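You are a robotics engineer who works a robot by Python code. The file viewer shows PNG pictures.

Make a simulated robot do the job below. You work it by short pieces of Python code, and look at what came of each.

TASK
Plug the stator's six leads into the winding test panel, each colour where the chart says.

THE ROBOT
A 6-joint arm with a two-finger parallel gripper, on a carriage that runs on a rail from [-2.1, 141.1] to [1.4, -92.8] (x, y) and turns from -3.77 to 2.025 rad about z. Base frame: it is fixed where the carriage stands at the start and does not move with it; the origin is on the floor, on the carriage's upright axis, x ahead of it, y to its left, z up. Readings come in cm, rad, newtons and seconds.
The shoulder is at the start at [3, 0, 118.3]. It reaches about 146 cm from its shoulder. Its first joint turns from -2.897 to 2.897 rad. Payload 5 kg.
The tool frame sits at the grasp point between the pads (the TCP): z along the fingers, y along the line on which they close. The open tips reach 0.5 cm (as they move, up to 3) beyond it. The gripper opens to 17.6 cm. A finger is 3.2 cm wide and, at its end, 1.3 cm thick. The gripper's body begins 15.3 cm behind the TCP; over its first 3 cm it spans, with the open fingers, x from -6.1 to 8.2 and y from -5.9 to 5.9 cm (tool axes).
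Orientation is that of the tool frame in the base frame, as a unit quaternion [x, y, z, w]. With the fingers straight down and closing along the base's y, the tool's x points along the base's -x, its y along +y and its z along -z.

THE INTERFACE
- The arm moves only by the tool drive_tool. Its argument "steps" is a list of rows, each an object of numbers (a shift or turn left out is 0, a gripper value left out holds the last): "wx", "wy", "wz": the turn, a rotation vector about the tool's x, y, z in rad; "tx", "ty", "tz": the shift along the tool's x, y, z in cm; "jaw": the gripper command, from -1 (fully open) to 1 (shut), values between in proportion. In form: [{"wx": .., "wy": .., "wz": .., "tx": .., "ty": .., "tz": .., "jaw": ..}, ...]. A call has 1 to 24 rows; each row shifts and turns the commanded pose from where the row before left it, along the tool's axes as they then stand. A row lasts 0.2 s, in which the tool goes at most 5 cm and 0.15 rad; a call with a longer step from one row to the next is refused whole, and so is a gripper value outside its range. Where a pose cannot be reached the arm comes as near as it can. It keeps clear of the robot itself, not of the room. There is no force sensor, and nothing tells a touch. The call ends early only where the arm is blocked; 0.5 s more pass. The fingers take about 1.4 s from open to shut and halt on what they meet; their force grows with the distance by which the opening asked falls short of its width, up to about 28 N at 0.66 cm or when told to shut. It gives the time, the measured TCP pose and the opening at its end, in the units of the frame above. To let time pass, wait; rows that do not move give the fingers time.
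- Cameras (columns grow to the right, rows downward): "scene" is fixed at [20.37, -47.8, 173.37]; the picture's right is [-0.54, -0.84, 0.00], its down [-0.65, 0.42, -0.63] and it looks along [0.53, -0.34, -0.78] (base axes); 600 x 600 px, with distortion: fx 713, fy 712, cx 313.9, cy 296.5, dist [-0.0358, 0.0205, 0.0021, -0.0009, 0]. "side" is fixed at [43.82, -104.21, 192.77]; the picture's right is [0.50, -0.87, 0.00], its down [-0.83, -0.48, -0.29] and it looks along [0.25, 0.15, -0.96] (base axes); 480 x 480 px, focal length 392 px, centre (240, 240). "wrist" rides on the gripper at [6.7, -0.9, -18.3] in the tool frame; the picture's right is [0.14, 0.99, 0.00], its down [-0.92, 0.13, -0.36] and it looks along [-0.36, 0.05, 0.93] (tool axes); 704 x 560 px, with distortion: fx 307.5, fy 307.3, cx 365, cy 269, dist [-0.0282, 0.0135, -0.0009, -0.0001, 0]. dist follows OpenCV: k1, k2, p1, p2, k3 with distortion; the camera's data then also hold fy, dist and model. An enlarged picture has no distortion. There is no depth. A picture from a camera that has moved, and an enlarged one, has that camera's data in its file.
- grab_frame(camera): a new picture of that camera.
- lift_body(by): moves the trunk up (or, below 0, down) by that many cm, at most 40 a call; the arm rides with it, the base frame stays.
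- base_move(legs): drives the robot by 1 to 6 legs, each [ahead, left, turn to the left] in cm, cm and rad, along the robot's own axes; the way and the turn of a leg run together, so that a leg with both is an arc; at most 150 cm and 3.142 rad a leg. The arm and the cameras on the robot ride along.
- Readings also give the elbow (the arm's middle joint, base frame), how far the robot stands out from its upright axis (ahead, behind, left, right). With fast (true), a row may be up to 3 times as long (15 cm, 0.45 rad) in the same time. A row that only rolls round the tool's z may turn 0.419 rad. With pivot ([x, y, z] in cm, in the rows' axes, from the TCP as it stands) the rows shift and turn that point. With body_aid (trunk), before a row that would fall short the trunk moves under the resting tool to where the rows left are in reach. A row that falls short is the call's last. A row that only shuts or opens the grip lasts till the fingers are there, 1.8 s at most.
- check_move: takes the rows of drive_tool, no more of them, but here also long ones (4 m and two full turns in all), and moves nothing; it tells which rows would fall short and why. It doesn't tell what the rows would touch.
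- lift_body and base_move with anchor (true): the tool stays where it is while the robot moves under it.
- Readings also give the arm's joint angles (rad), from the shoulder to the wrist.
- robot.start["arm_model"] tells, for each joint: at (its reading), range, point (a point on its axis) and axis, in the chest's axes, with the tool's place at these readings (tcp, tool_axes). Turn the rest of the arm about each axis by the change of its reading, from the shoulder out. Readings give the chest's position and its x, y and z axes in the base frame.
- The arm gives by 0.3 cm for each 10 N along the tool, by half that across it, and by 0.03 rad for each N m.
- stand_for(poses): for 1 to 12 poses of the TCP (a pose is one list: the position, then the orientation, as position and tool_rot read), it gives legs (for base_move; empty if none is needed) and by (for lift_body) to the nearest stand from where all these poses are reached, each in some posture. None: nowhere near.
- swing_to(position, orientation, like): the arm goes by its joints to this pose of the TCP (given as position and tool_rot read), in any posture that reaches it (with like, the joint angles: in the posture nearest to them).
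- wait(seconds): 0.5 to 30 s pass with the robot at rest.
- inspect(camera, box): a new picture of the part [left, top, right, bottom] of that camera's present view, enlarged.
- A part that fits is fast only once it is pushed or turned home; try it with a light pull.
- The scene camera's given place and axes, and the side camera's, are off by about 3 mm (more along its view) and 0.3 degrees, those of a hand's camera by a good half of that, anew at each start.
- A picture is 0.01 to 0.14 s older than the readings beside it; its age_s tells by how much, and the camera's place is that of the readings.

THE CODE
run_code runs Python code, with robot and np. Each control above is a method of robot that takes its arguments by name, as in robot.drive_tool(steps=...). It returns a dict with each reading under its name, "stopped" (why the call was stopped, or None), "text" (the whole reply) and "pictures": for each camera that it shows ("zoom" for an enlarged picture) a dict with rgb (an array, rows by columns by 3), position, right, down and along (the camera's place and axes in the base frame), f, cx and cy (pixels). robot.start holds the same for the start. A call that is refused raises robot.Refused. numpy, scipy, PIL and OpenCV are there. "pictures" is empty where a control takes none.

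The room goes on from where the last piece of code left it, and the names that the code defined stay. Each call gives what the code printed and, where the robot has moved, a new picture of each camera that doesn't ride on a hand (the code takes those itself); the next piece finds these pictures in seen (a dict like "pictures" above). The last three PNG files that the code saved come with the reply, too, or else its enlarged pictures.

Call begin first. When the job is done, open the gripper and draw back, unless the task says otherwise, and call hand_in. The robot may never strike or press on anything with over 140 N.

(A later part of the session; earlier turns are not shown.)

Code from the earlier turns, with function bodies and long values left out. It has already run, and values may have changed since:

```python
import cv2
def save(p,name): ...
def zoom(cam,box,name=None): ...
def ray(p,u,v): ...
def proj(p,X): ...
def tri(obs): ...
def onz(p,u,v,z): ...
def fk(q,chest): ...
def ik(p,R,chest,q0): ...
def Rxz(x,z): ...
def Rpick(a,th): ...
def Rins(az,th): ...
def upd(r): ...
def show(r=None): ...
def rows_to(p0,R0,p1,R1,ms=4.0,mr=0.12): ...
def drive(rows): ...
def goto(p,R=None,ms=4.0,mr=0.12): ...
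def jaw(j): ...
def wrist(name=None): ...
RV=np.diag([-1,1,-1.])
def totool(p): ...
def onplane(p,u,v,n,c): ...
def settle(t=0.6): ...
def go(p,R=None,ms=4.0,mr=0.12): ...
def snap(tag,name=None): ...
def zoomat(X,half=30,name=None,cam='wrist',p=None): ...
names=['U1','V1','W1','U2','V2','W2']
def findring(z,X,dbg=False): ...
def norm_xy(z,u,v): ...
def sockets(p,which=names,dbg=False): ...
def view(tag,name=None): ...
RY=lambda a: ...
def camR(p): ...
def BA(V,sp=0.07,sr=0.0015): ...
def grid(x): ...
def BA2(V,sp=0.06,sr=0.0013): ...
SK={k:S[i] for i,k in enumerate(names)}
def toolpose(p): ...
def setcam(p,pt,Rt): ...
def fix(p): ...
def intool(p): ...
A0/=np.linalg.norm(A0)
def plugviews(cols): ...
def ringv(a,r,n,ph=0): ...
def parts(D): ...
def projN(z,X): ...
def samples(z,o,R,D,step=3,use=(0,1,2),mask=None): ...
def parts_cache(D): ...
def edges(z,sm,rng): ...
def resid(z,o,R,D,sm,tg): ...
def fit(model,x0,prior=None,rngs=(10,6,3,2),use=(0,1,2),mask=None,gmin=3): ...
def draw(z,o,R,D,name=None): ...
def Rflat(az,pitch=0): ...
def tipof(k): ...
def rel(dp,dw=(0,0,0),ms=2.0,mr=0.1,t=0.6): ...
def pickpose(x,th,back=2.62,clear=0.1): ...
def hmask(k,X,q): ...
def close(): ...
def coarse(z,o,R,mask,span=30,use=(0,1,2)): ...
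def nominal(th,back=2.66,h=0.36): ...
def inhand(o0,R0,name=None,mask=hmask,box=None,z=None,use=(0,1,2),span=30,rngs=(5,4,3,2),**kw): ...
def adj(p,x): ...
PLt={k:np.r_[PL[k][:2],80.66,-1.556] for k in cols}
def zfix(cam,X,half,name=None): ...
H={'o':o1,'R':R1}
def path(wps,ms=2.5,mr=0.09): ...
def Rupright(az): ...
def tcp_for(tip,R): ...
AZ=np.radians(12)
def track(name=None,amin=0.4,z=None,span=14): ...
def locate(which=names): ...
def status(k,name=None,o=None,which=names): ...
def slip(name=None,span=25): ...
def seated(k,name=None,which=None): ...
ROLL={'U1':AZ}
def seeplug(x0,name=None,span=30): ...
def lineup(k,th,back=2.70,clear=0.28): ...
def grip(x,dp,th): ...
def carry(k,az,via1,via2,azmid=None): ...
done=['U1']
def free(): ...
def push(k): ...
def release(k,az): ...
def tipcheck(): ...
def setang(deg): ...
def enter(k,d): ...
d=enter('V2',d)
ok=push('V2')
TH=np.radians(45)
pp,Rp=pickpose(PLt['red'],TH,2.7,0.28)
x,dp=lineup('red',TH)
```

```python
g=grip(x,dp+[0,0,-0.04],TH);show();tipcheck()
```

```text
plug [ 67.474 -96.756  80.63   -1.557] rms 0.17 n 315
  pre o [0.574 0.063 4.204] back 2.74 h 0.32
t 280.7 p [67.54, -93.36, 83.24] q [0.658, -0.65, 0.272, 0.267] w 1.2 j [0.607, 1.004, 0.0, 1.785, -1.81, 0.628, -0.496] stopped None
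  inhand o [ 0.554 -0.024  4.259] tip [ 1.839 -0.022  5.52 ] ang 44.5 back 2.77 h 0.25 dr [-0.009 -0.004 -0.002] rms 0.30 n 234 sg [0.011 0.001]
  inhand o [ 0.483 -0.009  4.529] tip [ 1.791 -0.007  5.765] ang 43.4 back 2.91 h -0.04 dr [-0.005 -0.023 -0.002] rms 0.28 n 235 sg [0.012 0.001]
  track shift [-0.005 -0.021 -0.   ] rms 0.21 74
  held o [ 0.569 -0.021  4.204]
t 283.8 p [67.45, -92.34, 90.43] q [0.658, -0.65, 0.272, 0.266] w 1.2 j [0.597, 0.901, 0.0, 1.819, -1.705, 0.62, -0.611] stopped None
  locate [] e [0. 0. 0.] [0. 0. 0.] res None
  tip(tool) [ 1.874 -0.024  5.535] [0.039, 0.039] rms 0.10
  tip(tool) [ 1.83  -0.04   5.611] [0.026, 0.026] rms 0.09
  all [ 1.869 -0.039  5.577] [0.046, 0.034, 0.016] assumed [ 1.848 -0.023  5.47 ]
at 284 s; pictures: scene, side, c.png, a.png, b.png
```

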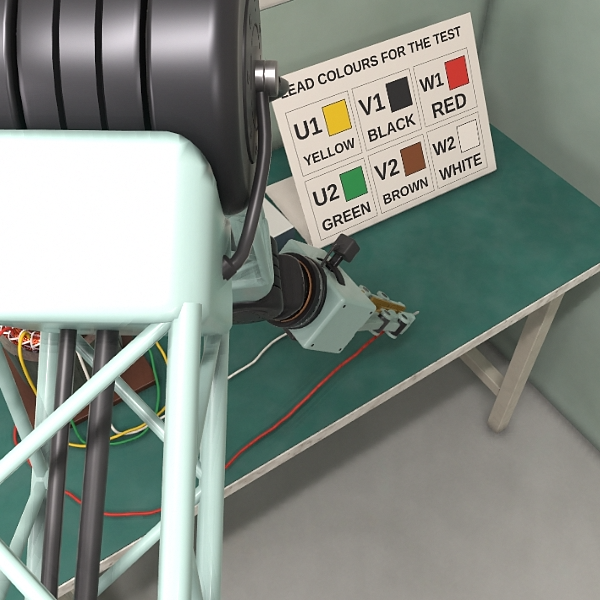

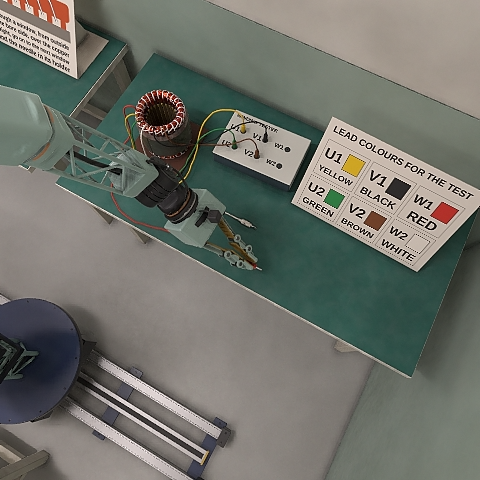

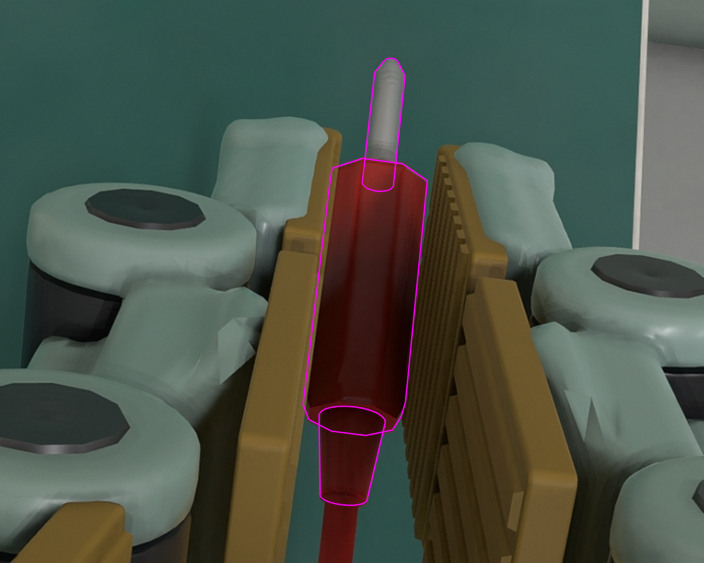

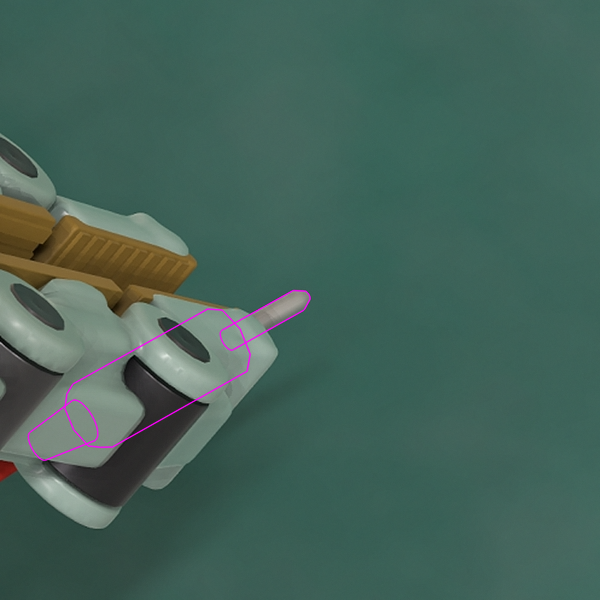

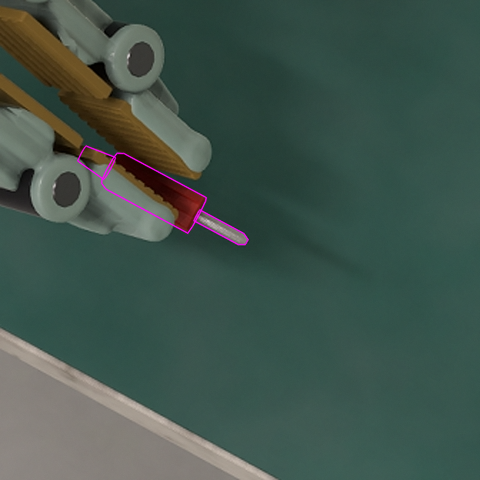

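```python
setang(44.7)
def carry(k,az,via1,via2,off=(-7,-2.5,8)):
    Ru=Rupright(az)
    path([(via1,Rpick(A0,0)),(via2,RY(np.degrees(az))@RV)])
    path([(tcp_for(SK[k]+off,Ru),Ru),(tcp_for(SK[k]+[0,0,5],Ru),Ru),(tcp_for(SK[k]+[0,0,1.5],Ru),Ru)]);show()
    H['o']=track('b.png');d,a=status(k,'a.png',o=H['o'],which=free());wrist('c.png');return d,a
AZ2=np.radians(8)
d,a=carry('W1',AZ2,[73,-86,100],[80,-80,102],off=(-9,0.5,9))
```

```text
path err [ 0.01 -0.07 -0.21] [ 0.    -0.002 -0.004]
  path err [ 0.054 -0.035  0.016] [-0.002  0.002  0.005]
t 294.7 p [102.48, -86.47, 92.77] q [-0.067, 0.921, 0.027, 0.383] w 1.2 j [0.702, 1.114, 0.0, 1.152, 1.145, 0.621, -1.735] stopped None
  track shift [0.029 0.032 0.008] rms 0.28 74
  locate ['W1', 'W2'] e [0.066 0.052 0.013] [ 0.013  0.053 -0.117] res 0.010851468041243872
  tip-hole [0.096 0.081 1.463] axis [-0.005 -0.001 -1.   ]
at 295 s; pictures: scene, side, b.png, a.png, c.png
```

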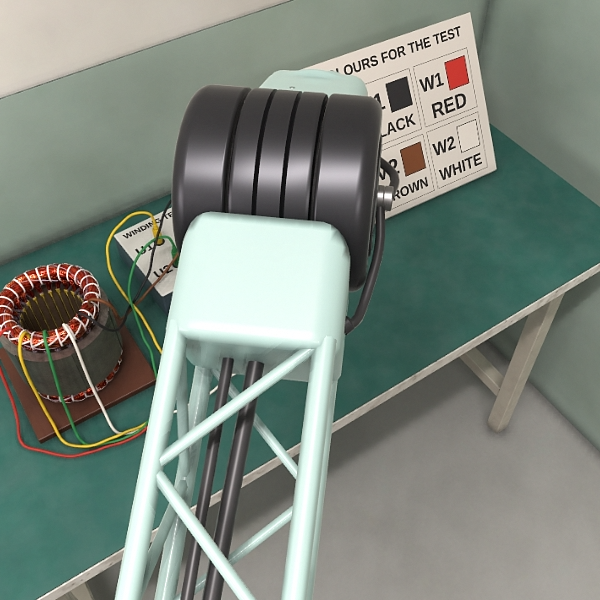

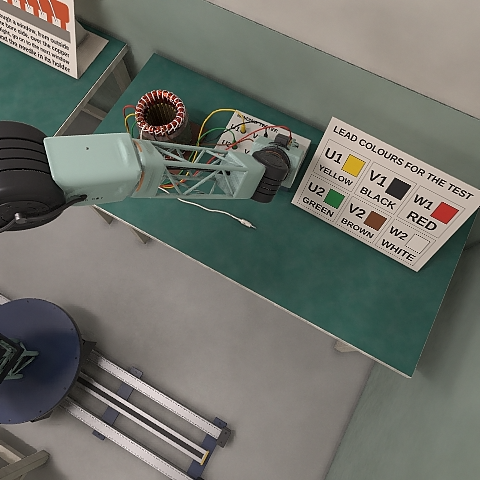

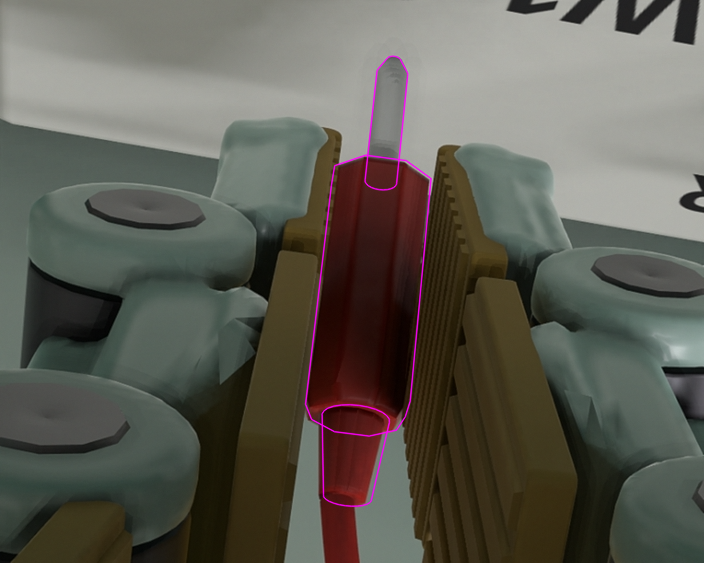

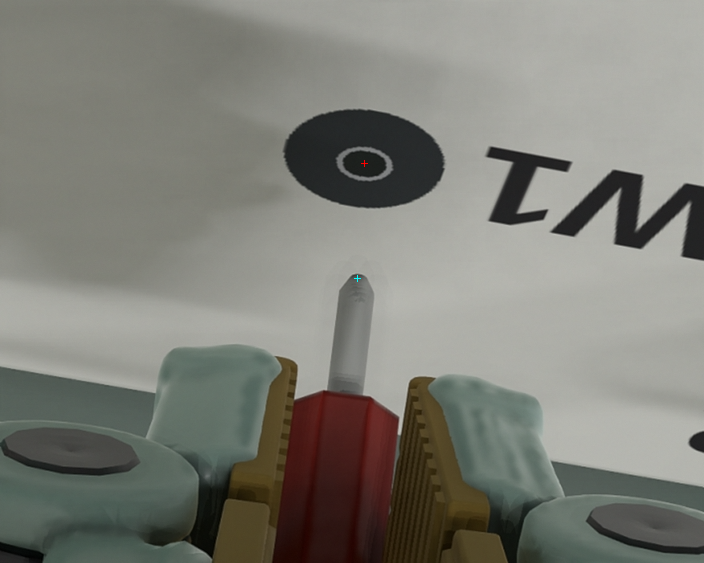

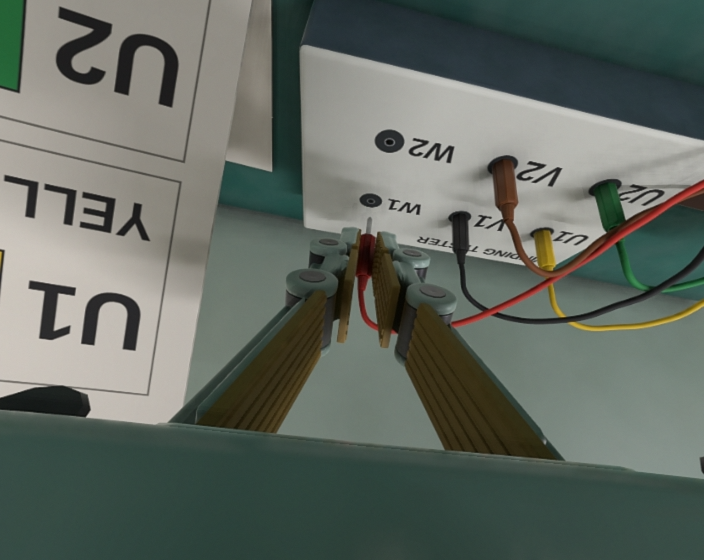

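```python
d=enter('W1',d)
```

```text
locate ['W1', 'W2'] e [ 0.377  0.076 -0.247] [ 0.003  0.536 -0.456] res 0.039703316200012176
  tip-hole [0.261 0.065 0.292] axis [-0.009 -0.004 -1.   ]
  locate ['W1', 'W2'] e [ 0.025  0.031 -0.109] [ 0.002  0.115 -0.017] res 0.017409715949548363
  tip-hole [-0.146 -0.042  0.571] axis [-0.003 -0.001 -1.   ]
  locate ['W2'] e [-0.02  -0.043 -0.033] [-0.013  0.     0.008] res 0.001418514139962801
  tip-hole [-0.108 -0.091  0.31 ] axis [-0.002 -0.001 -1.   ]
  locate ['W2'] e [-0.01  -0.014 -0.014] [-0.005  0.     0.003] res 0.000645845633356068
  tip-hole [-0.079 -0.021  0.22 ] axis [-0.004 -0.001 -1.   ]
  locate ['W1', 'W2'] e [ 0.288  0.079 -0.258] [-0.     0.704 -0.153] res 0.03656410273987283
  tip-hole [ 0.259  0.06  -0.712] axis [-0.01  -0.001 -1.   ]
  slip(tool) [-0.018 -0.048 -0.004]
t 301.2 p [102.39, -86.46, 90.77] q [-0.065, 0.921, 0.026, 0.382] w 1.2 j [0.703, 1.133, 0.0, 1.152, 1.171, 0.613, -1.766] stopped None
at 301 s; pictures: scene, side, a.png, b.png, c.png
```

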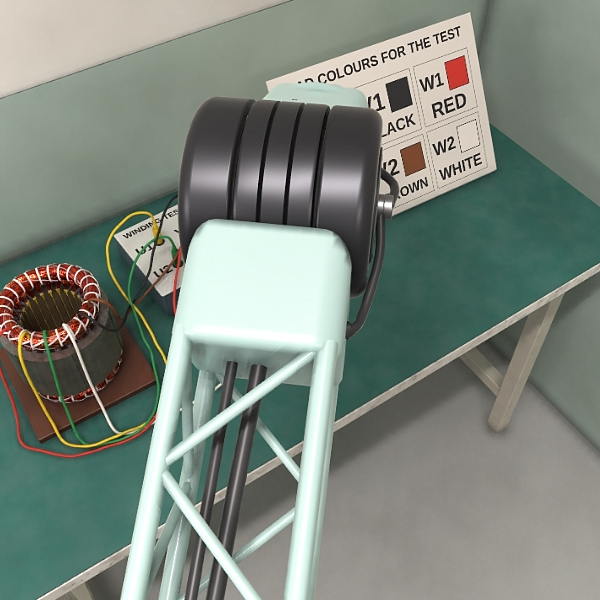

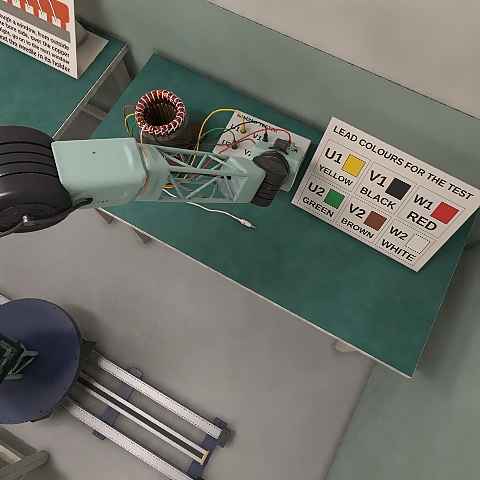

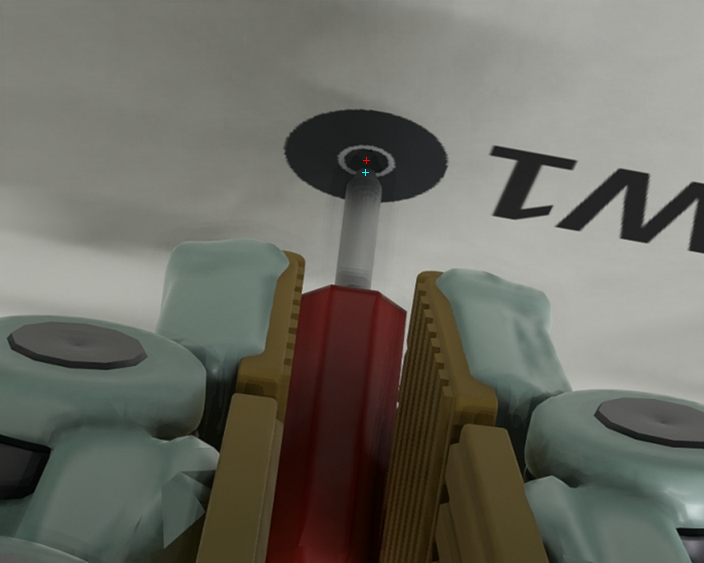

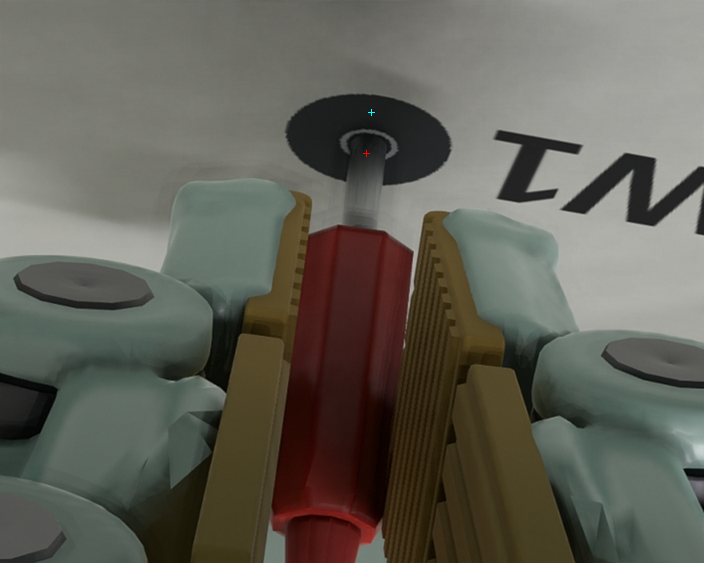

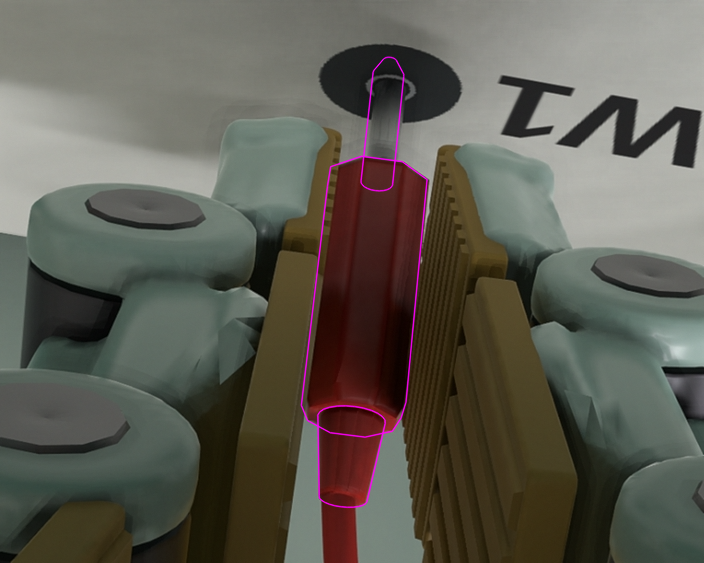

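```python
d,a=status('W1',o=H['o'],which=['W2'])
ok=push('W1');print(ok)
```

```text
locate ['W2'] e [0.004 0.02  0.01 ] [ 0.006  0.001 -0.004] res 0.0005518919564103525
  tip-hole [ 0.011  0.005 -0.427] axis [-0.003 -0.001 -1.   ]
  slip(tool) [-0.018 -0.048 -0.004]
  locate ['W2'] e [-0.013 -0.03  -0.023] [-0.007 -0.002  0.006] res 0.0009783267321490652
  tip-hole [-0.001 -0.002 -0.92 ] axis [-0.001 -0.    -1.   ]
  slip(tool) [-0.043 -0.057 -0.013]
   cmd 1.00 depth 0.92
  locate ['W2'] e [-0.067  0.001 -0.089] [ 0.001 -0.001 -0.001] res 0.002382696989278593
  tip-hole [-0.044 -0.003 -1.241] axis [ 0.006 -0.003 -1.   ]
  slip(tool) [-0.007 -0.049  0.   ]
   cmd 1.50 depth 1.24
  locate ['W2'] e [0.027 0.007 0.035] [ 0.001  0.001 -0.001] res 0.0013006824109783321
  tip-hole [-0.028  0.004 -1.401] axis [ 0.003  0.001 -1.   ]
  slip(tool) [-0.007 -0.049  0.   ]
   cmd 1.90 depth 1.40
  locate ['W2'] e [ 0.028 -0.063  0.016] [-0.011 -0.002  0.011] res 0.001801443423489306
  tip-hole [-0.026 -0.007 -1.754] axis [ 0.004 -0.001 -1.   ]
  slip(tool) [-0.018 -0.048 -0.004]
   cmd 2.20 depth 1.75
  locate ['W2'] e [-0.01   0.089  0.007] [ 0.012  0.003 -0.014] res 0.0019017334613919898
  tip-hole [ 0.002 -0.013 -1.862] axis [ 0.006 -0.002 -1.   ]
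  slip(tool) [-0.03  -0.046 -0.009]
   cmd 2.40 depth 1.86
  locate ['W2'] e [0.019 0.075 0.046] [ 0.011  0.005 -0.012] res 0.001708230703213881
  tip-hole [-0.002 -0.003 -1.852] axis [ 0.01  -0.001 -1.   ]
  slip(tool) [-0.03  -0.046 -0.009]
   cmd 2.55 depth 1.85
  locate ['W2'] e [0.004 0.086 0.024] [ 0.012  0.004 -0.013] res 0.0017213953273848698
  tip-hole [-0.028  0.014 -1.852] axis [-0.005  0.    -1.   ]
  slip(tool) [-0.03  -0.046 -0.009]
t 310.5 p [102.4, -86.64, 89.37] q [-0.066, 0.922, 0.027, 0.381] w 1.2 j [0.703, 1.148, 0.0, 1.148, 1.182, 0.609, -1.782] stopped None
True
at 311 s; pictures: scene, side, a.png, b.png
```

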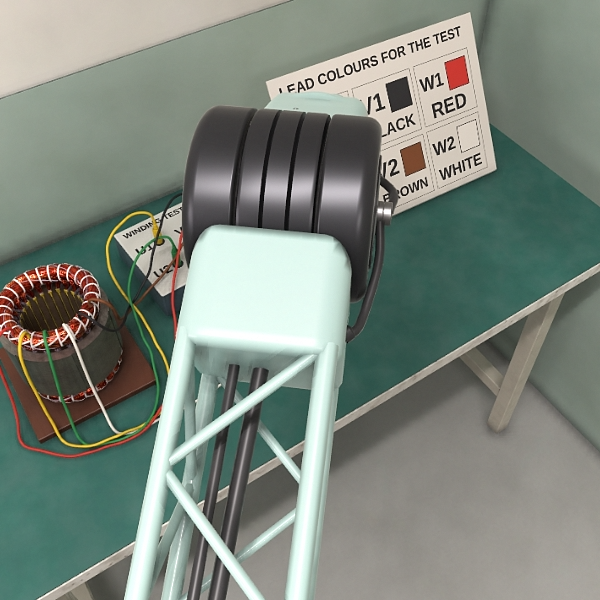

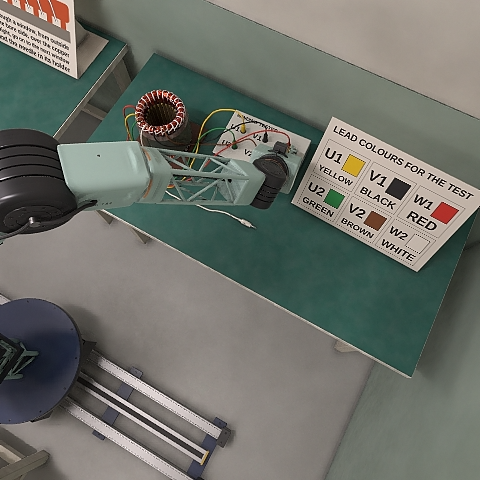

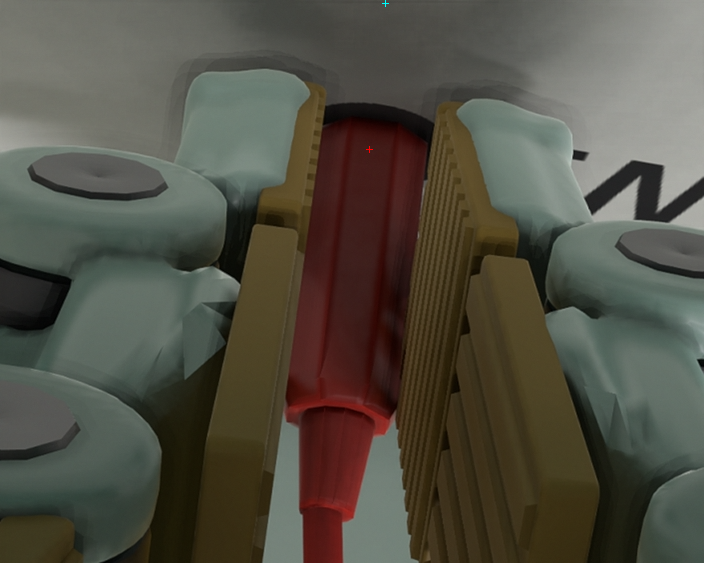

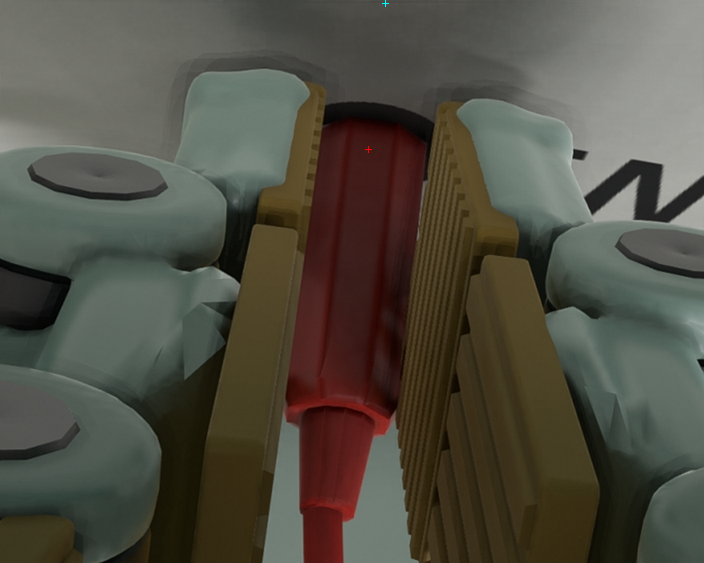

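```python
def release(k,az,dy=-0.5):
    drive([dict(jaw=0.85),dict(jaw=0.8),dict(jaw=0.75),dict(jaw=0.7)]);settle(0.8)
    hdir=np.array([np.cos(az),np.sin(az),0]);ROLL[k]=az;done.append(k)
    rel(-hdir*4+[0,0,1.5],ms=1);seated(k,'a.png',which=free() or None);wrist('b.png')
    rel(-hdir*7+[0,dy,4],ms=1.5);wrist('c.png');show()
release('W1',AZ2)
```

```text
locate ['W2'] e [ 0.03  -0.035  0.03 ] [-0.009 -0.009 -0.001] res 0.0016283238505588292
  seated W1 [ 0.006  0.002 -0.021  0.009 -0.02   0.011] rms 0.25 201
t 318.1 p [91.58, -88.35, 95.05] q [-0.066, 0.921, 0.026, 0.384] w 2.63 j [0.794, 1.0, 0.0, 1.386, 1.271, 0.641, -1.969] stopped None
at 318 s; pictures: scene, side, a.png, b.png, c.png
```

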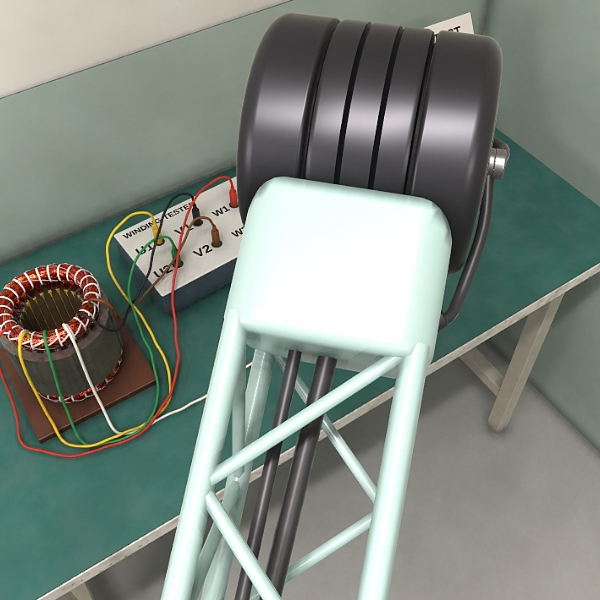

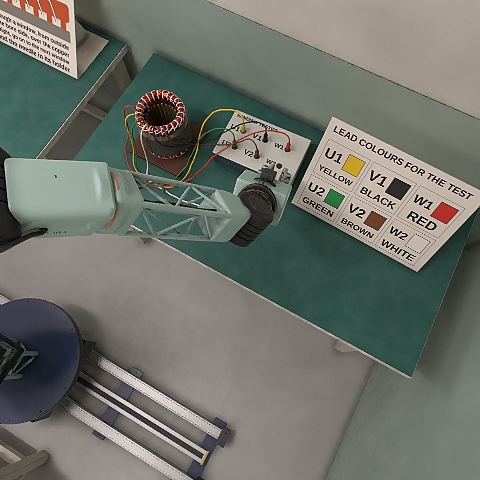

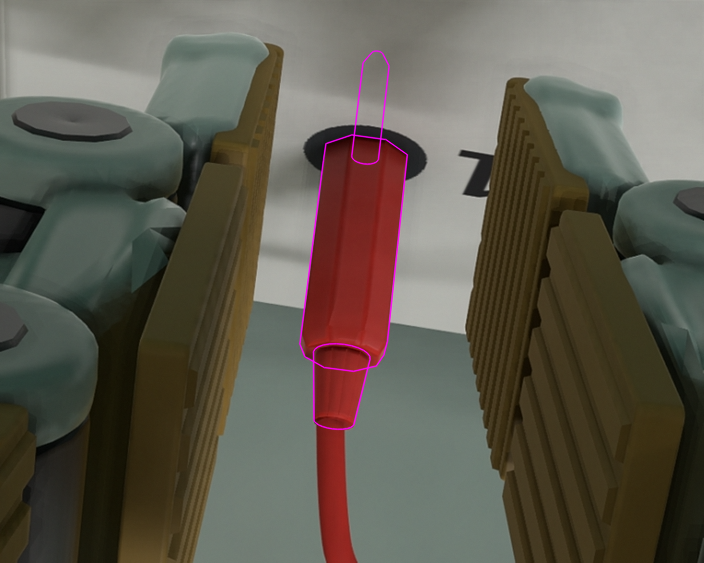

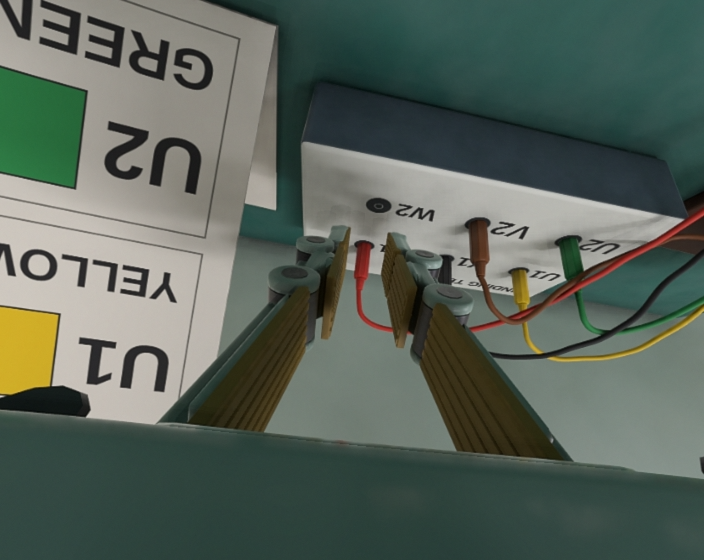

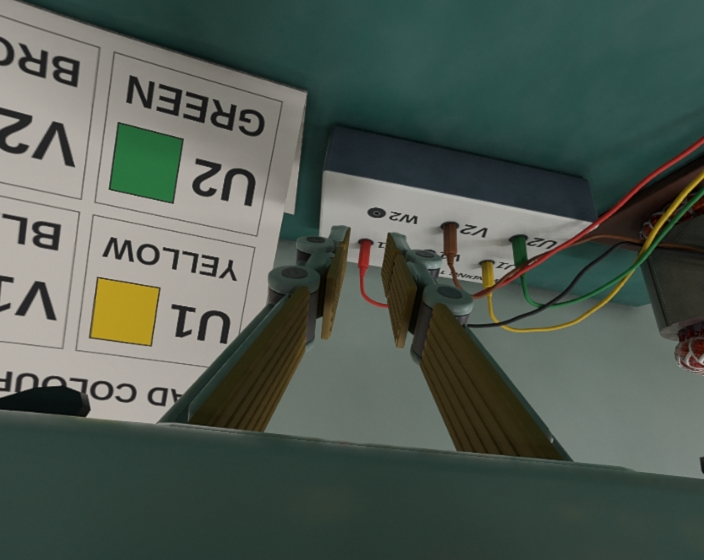

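```python
TH=np.radians(43)
path([([82,-87,101],RY(12)@RV),([80,-86,99],Rpick(A0,0))],ms=3.5,mr=0.12)
jaw(0.73)
pp,Rp=pickpose(PLt['white'],TH,2.74,0.28);path([(pp+[0,0,7],Rp)],ms=3.5,mr=0.12)
x,dp=lineup('white',TH,2.74,0.28);wrist('c.png');show()
```

```text
path err [-0.07  0.07 -0.17] [ 0.003  0.006 -0.003]
  path err [ 0.104 -0.173 -0.02 ] [-0.003 -0.005  0.004]
  go [ 79.606 -84.447  86.26 ] err [ 0.144 -0.003  0.17 ] [ 0.002  0.    -0.003]
  plug [ 79.663 -87.616  80.688  -1.556] rms 0.13 n 290
  plug [ 79.593 -87.649  80.64   -1.558] rms 0.19 n 315
  to go [ 0.117  0.042 -0.644]
t 329.3 p [79.5, -84.34, 83.87] q [0.662, -0.654, 0.26, 0.256] w 2.36 j [0.443, 1.031, 0.0, 1.625, -1.447, 0.663, -0.745] stopped None
at 329 s; pictures: scene, side, a.png, b.png, c.png
```

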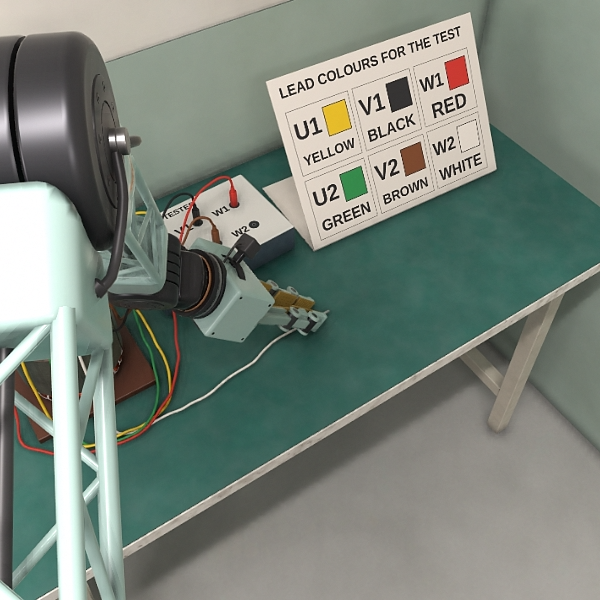

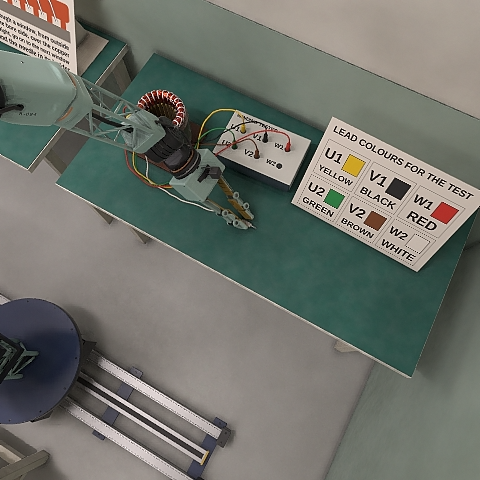

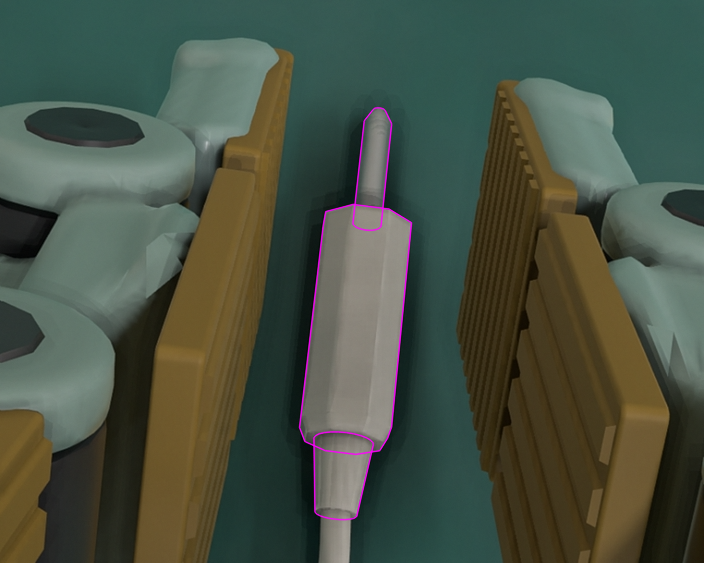

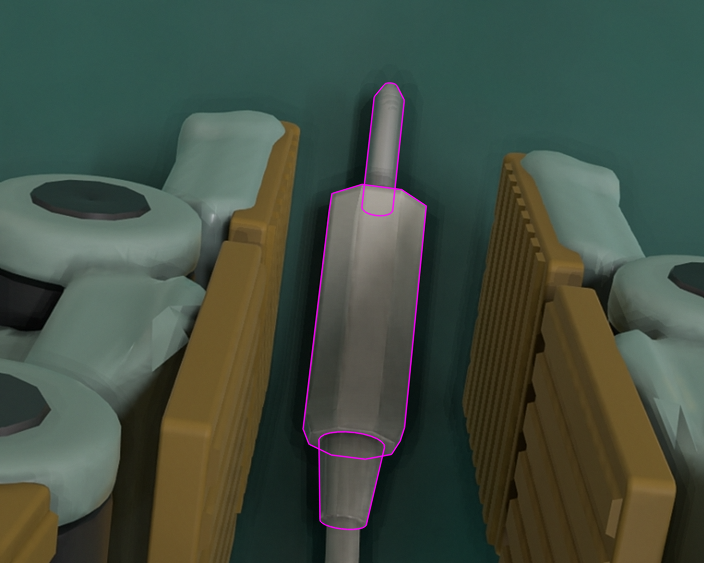

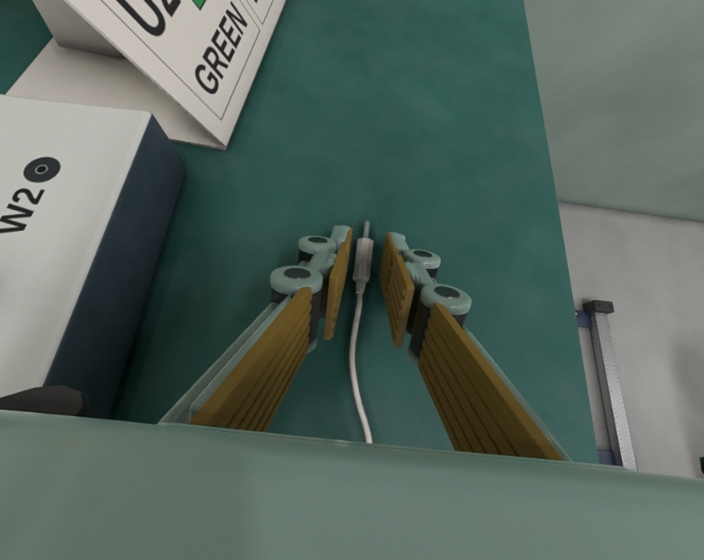

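```python
BOX=[305,206,421,298]
g=grip(x,dp+[0,0,-0.04],TH);show();tipcheck()
```

```text
plug [ 79.577 -87.656  80.664  -1.556] rms 0.17 n 323
  pre o [0.616 0.024 4.155] back 2.75 h 0.30
t 332.7 p [79.55, -84.34, 83.25] q [0.662, -0.654, 0.261, 0.257] w 1.17 j [0.443, 1.042, 0.0, 1.62, -1.452, 0.663, -0.74] stopped None
  inhand o [ 0.603 -0.014  4.179] tip [ 1.928 -0.007  5.397] ang 42.6 back 2.76 h 0.26 dr [-0.008 -0.005 -0.006] rms 0.30 n 240 sg [0.01  0.001]
  inhand o [ 0.599 -0.013  4.2  ] tip [ 1.926 -0.005  5.416] ang 42.5 back 2.77 h 0.23 dr [ 0.001 -0.007 -0.006] rms 0.30 n 240 sg [0.011 0.001]
  track shift [-0.002 -0.008 -0.   ] rms 0.19 77
  held o [ 0.613 -0.008  4.155]
t 335.8 p [79.69, -83.03, 90.09] q [0.663, -0.653, 0.261, 0.256] w 1.17 j [0.429, 0.949, 0.0, 1.649, -1.365, 0.681, -0.836] stopped None
  locate [] e [0. 0. 0.] [0. 0. 0.] res None
  tip(tool) [ 2.012 -0.025  5.33 ] [0.069, 0.069] rms 0.30
  tip(tool) [ 1.953 -0.058  5.416] [0.056, 0.056] rms 0.21
  all [ 2.009 -0.054  5.379] [0.087, 0.057, 0.037] assumed [ 1.932 -0.012  5.38 ]
at 336 s; pictures: scene, side, c.png, a.png, b.png
```

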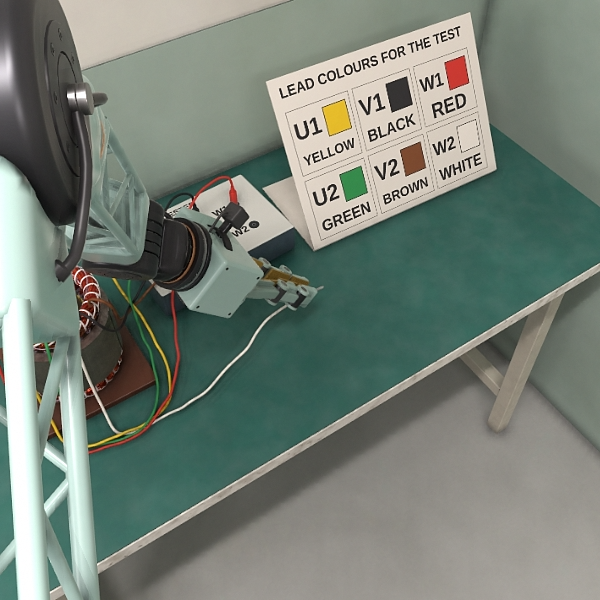

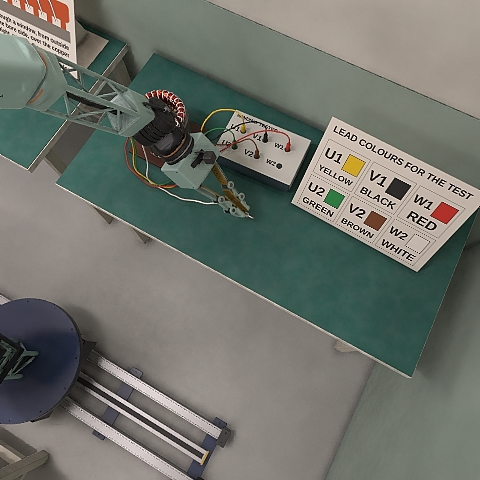

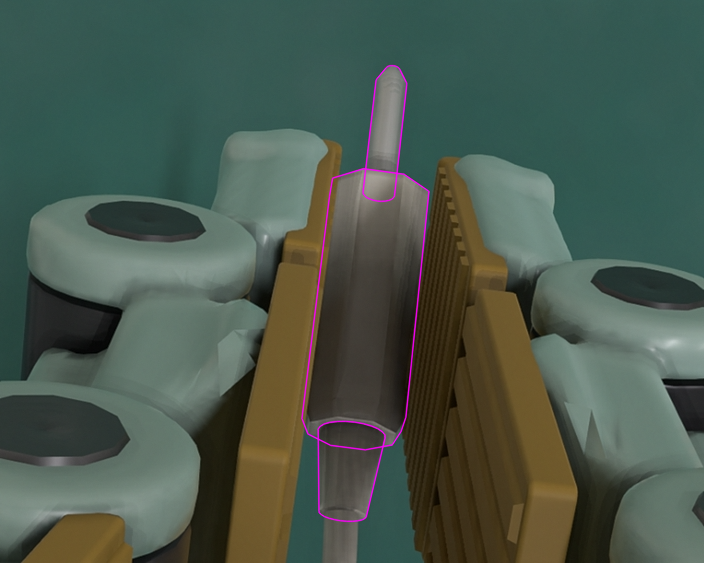

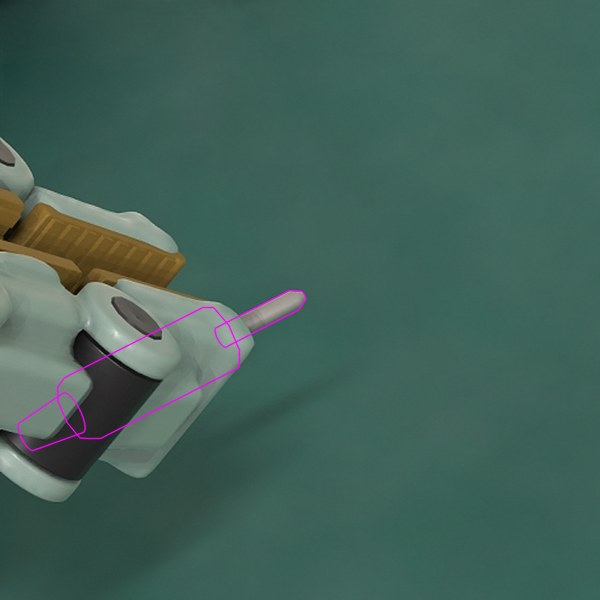

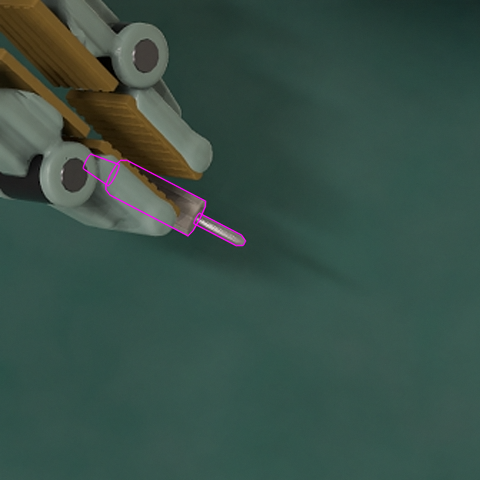

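```python
setang(42.7)
d,a=carry('W2',AZ2,[81,-82,96],[83,-80,97],off=(-7,0.5,6.5))
```

```text
path err [-0.17 -0.19  0.1 ] [-0.002  0.004 -0.006]
  path err [ 0.132 -0.189  0.019] [-0.004 -0.002  0.   ]
t 346.5 p [96.32, -87.09, 92.68] q [-0.065, 0.914, 0.026, 0.401] w 1.17 j [0.756, 1.056, 0.0, 1.328, 1.351, 0.628, -2.005] stopped None
  track shift [0.024 0.014 0.007] rms 0.25 77
  locate ['W2'] e [-0.046  0.079 -0.048] [0.022 0.023 0.01 ] res 0.0030151400257628566
  tip-hole [ 0.192 -0.053  1.49 ] axis [ 0.004 -0.003 -1.   ]
at 347 s; pictures: scene, side, b.png, a.png, c.png
```

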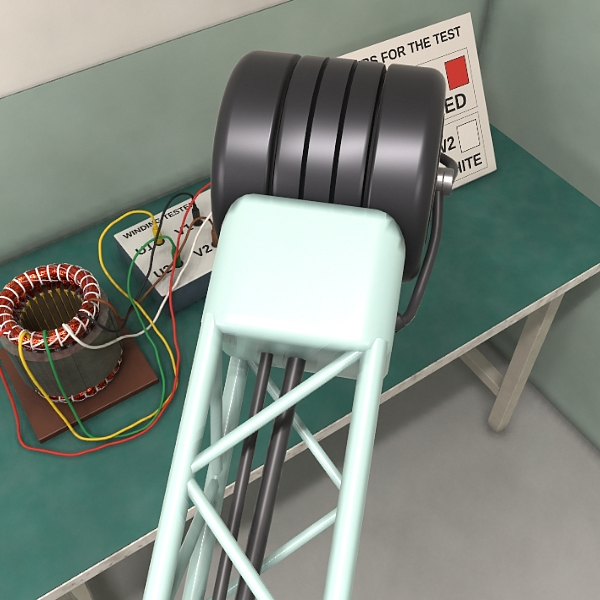

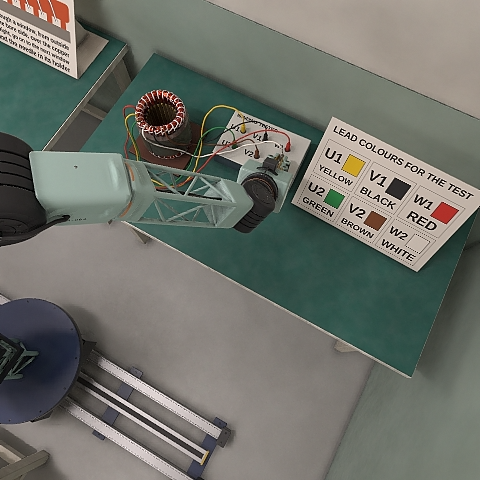

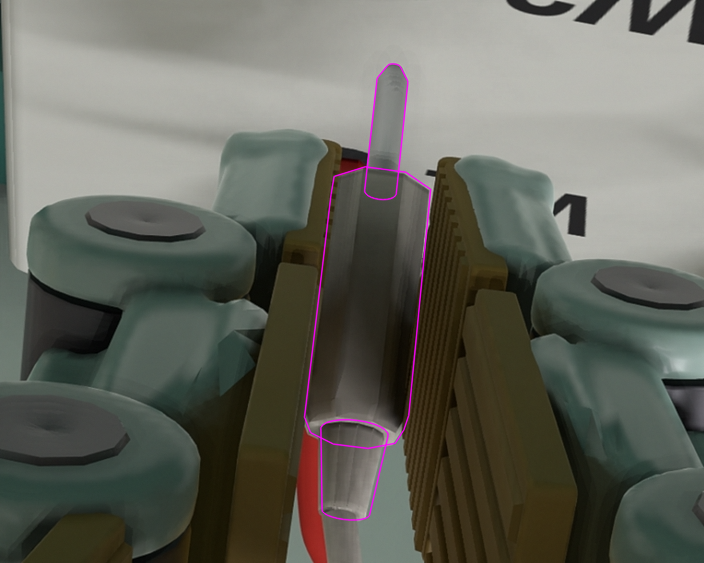

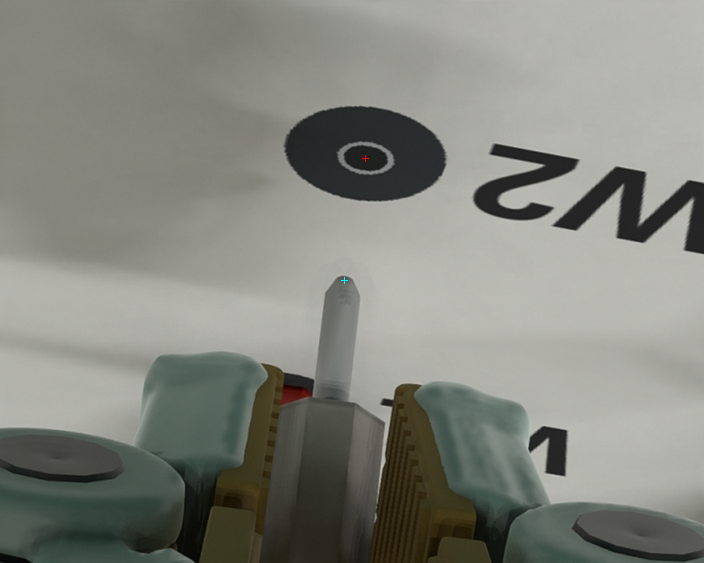

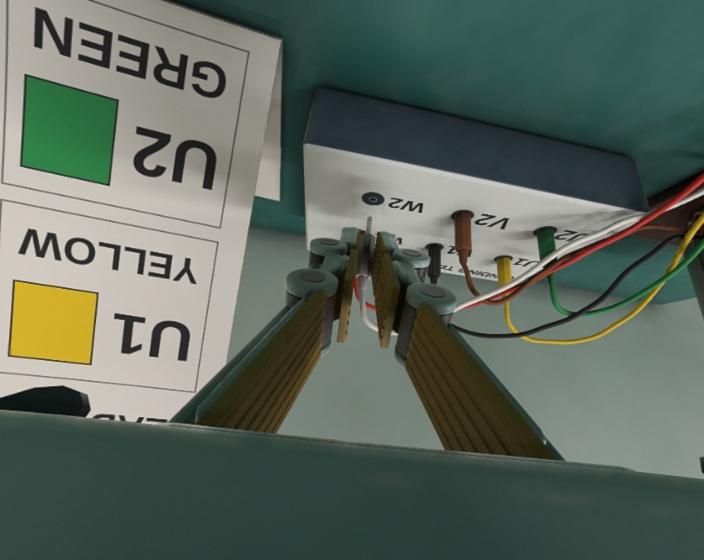

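```python
ey=np.array([-np.sin(0.0722),np.cos(0.0722),0]);ex=np.array([np.cos(0.0722),np.sin(0.0722),0])
XL=SK['W2']+3.15*ey-[0,0,0.04];PPC=60
def ortho(z,hx,hy):
    gy,gx=np.mgrid[-hx*PPC:hx*PPC+1,-hy*PPC:hy*PPC+1]/PPC
    X=XL+gy[...,None]*ex+gx[...,None]*ey;uv=projN(z,X.reshape(-1,3)).reshape(*gx.shape,2).astype(np.float32)
    return cv2.remap(z['rgb'].astype(np.float32).mean(2),uv[...,0],uv[...,1],cv2.INTER_LINEAR,borderMode=cv2.BORDER_REPLICATE)
pt,Rt,p=locate(['W2']);zt=setcam(zoomat(XL,50,p=setcam(p,pt,Rt)),pt,Rt);TPL=ortho(zt,0.9,0.9)
_sockets=sockets;SK['L']=XL
def sockets(p,which=names,dbg=False):
    if not USEL: return _sockets(p,which,dbg)
    z0=zoomat(XL,50,p=p);z=dict(z0)
    for k in('position','right','down','along'):z[k]=p[k]
    im=ortho(z,1.4,1.4);m=cv2.matchTemplate(im,TPL,cv2.TM_CCOEFF_NORMED);i,j=np.unravel_index(m.argmax(),m.shape)
    if m.max()<0.8 or min(i,j)==0 or max(i,j)>=m.shape[0]-1: print('  label not found',m.max());return {}
    sub=lambda a,b,c:0.5*(a-c)/(a-2*b+c);c=(m.shape[0]-1)/2
    di=i+sub(*m[i-1:i+2,j])-c;dj=j+sub(*m[i,j-1:j+2])-c
    return {'L':norm_xy(z,*proj(z,XL+di/PPC*ex+dj/PPC*ey))}
USEL=True
d,a=status('W2',o=H['o'])
rel(np.array([0,0,0.9])-d,ms=0.5);USEL=False;d1,a=status('W2',o=H['o'],which=['W2']);USEL=True;d,a=status('W2',o=H['o'])
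d=enter('W2',d)
```

```text
locate ['W2'] e [-0.046  0.079 -0.048] [0.022 0.023 0.01 ] res 0.0030215215254429228
  locate ['L'] e [-0.059  0.077 -0.044] [0.014 0.025 0.018] res 0.003089759621645871
  tip-hole [ 0.179 -0.055  1.493] axis [ 0.004 -0.003 -1.   ]
  locate ['W2'] e [-0.028 -0.021 -0.055] [-0.008  0.017 -0.003] res 0.002412465246774062
  tip-hole [-0.072  0.077  0.914] axis [ 0.004 -0.004 -1.   ]
  locate ['L'] e [-0.026 -0.025 -0.063] [-0.02   0.017  0.002] res 0.00263844697163694
  tip-hole [-0.07   0.073  0.905] axis [ 0.004 -0.004 -1.   ]
  locate ['L'] e [-0.042  0.02  -0.057] [-0.003  0.02   0.011] res 0.002322768935077435
  tip-hole [0.037 0.031 0.584] axis [ 0.002 -0.004 -1.   ]
  locate ['L'] e [-0.036  0.037 -0.035] [0.004 0.016 0.012] res 0.0019369844054777097
  tip-hole [-0.035 -0.064  0.299] axis [ 0.002 -0.006 -1.   ]
  locate ['L'] e [ 0.038 -0.05   0.035] [-0.005 -0.015 -0.014] res 0.0023031362216832663
  tip-hole [ 0.059  0.007 -0.53 ] axis [ 0.002 -0.006 -1.   ]
  slip(tool) [-0.017 -0.035 -0.004]
t 351.9 p [96.18, -86.9, 90.6] q [-0.065, 0.913, 0.024, 0.402] w 1.17 j [0.756, 1.077, 0.0, 1.332, 1.386, 0.621, -2.049] stopped None
at 352 s; pictures: scene, side, a.png, b.png, c.png
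```

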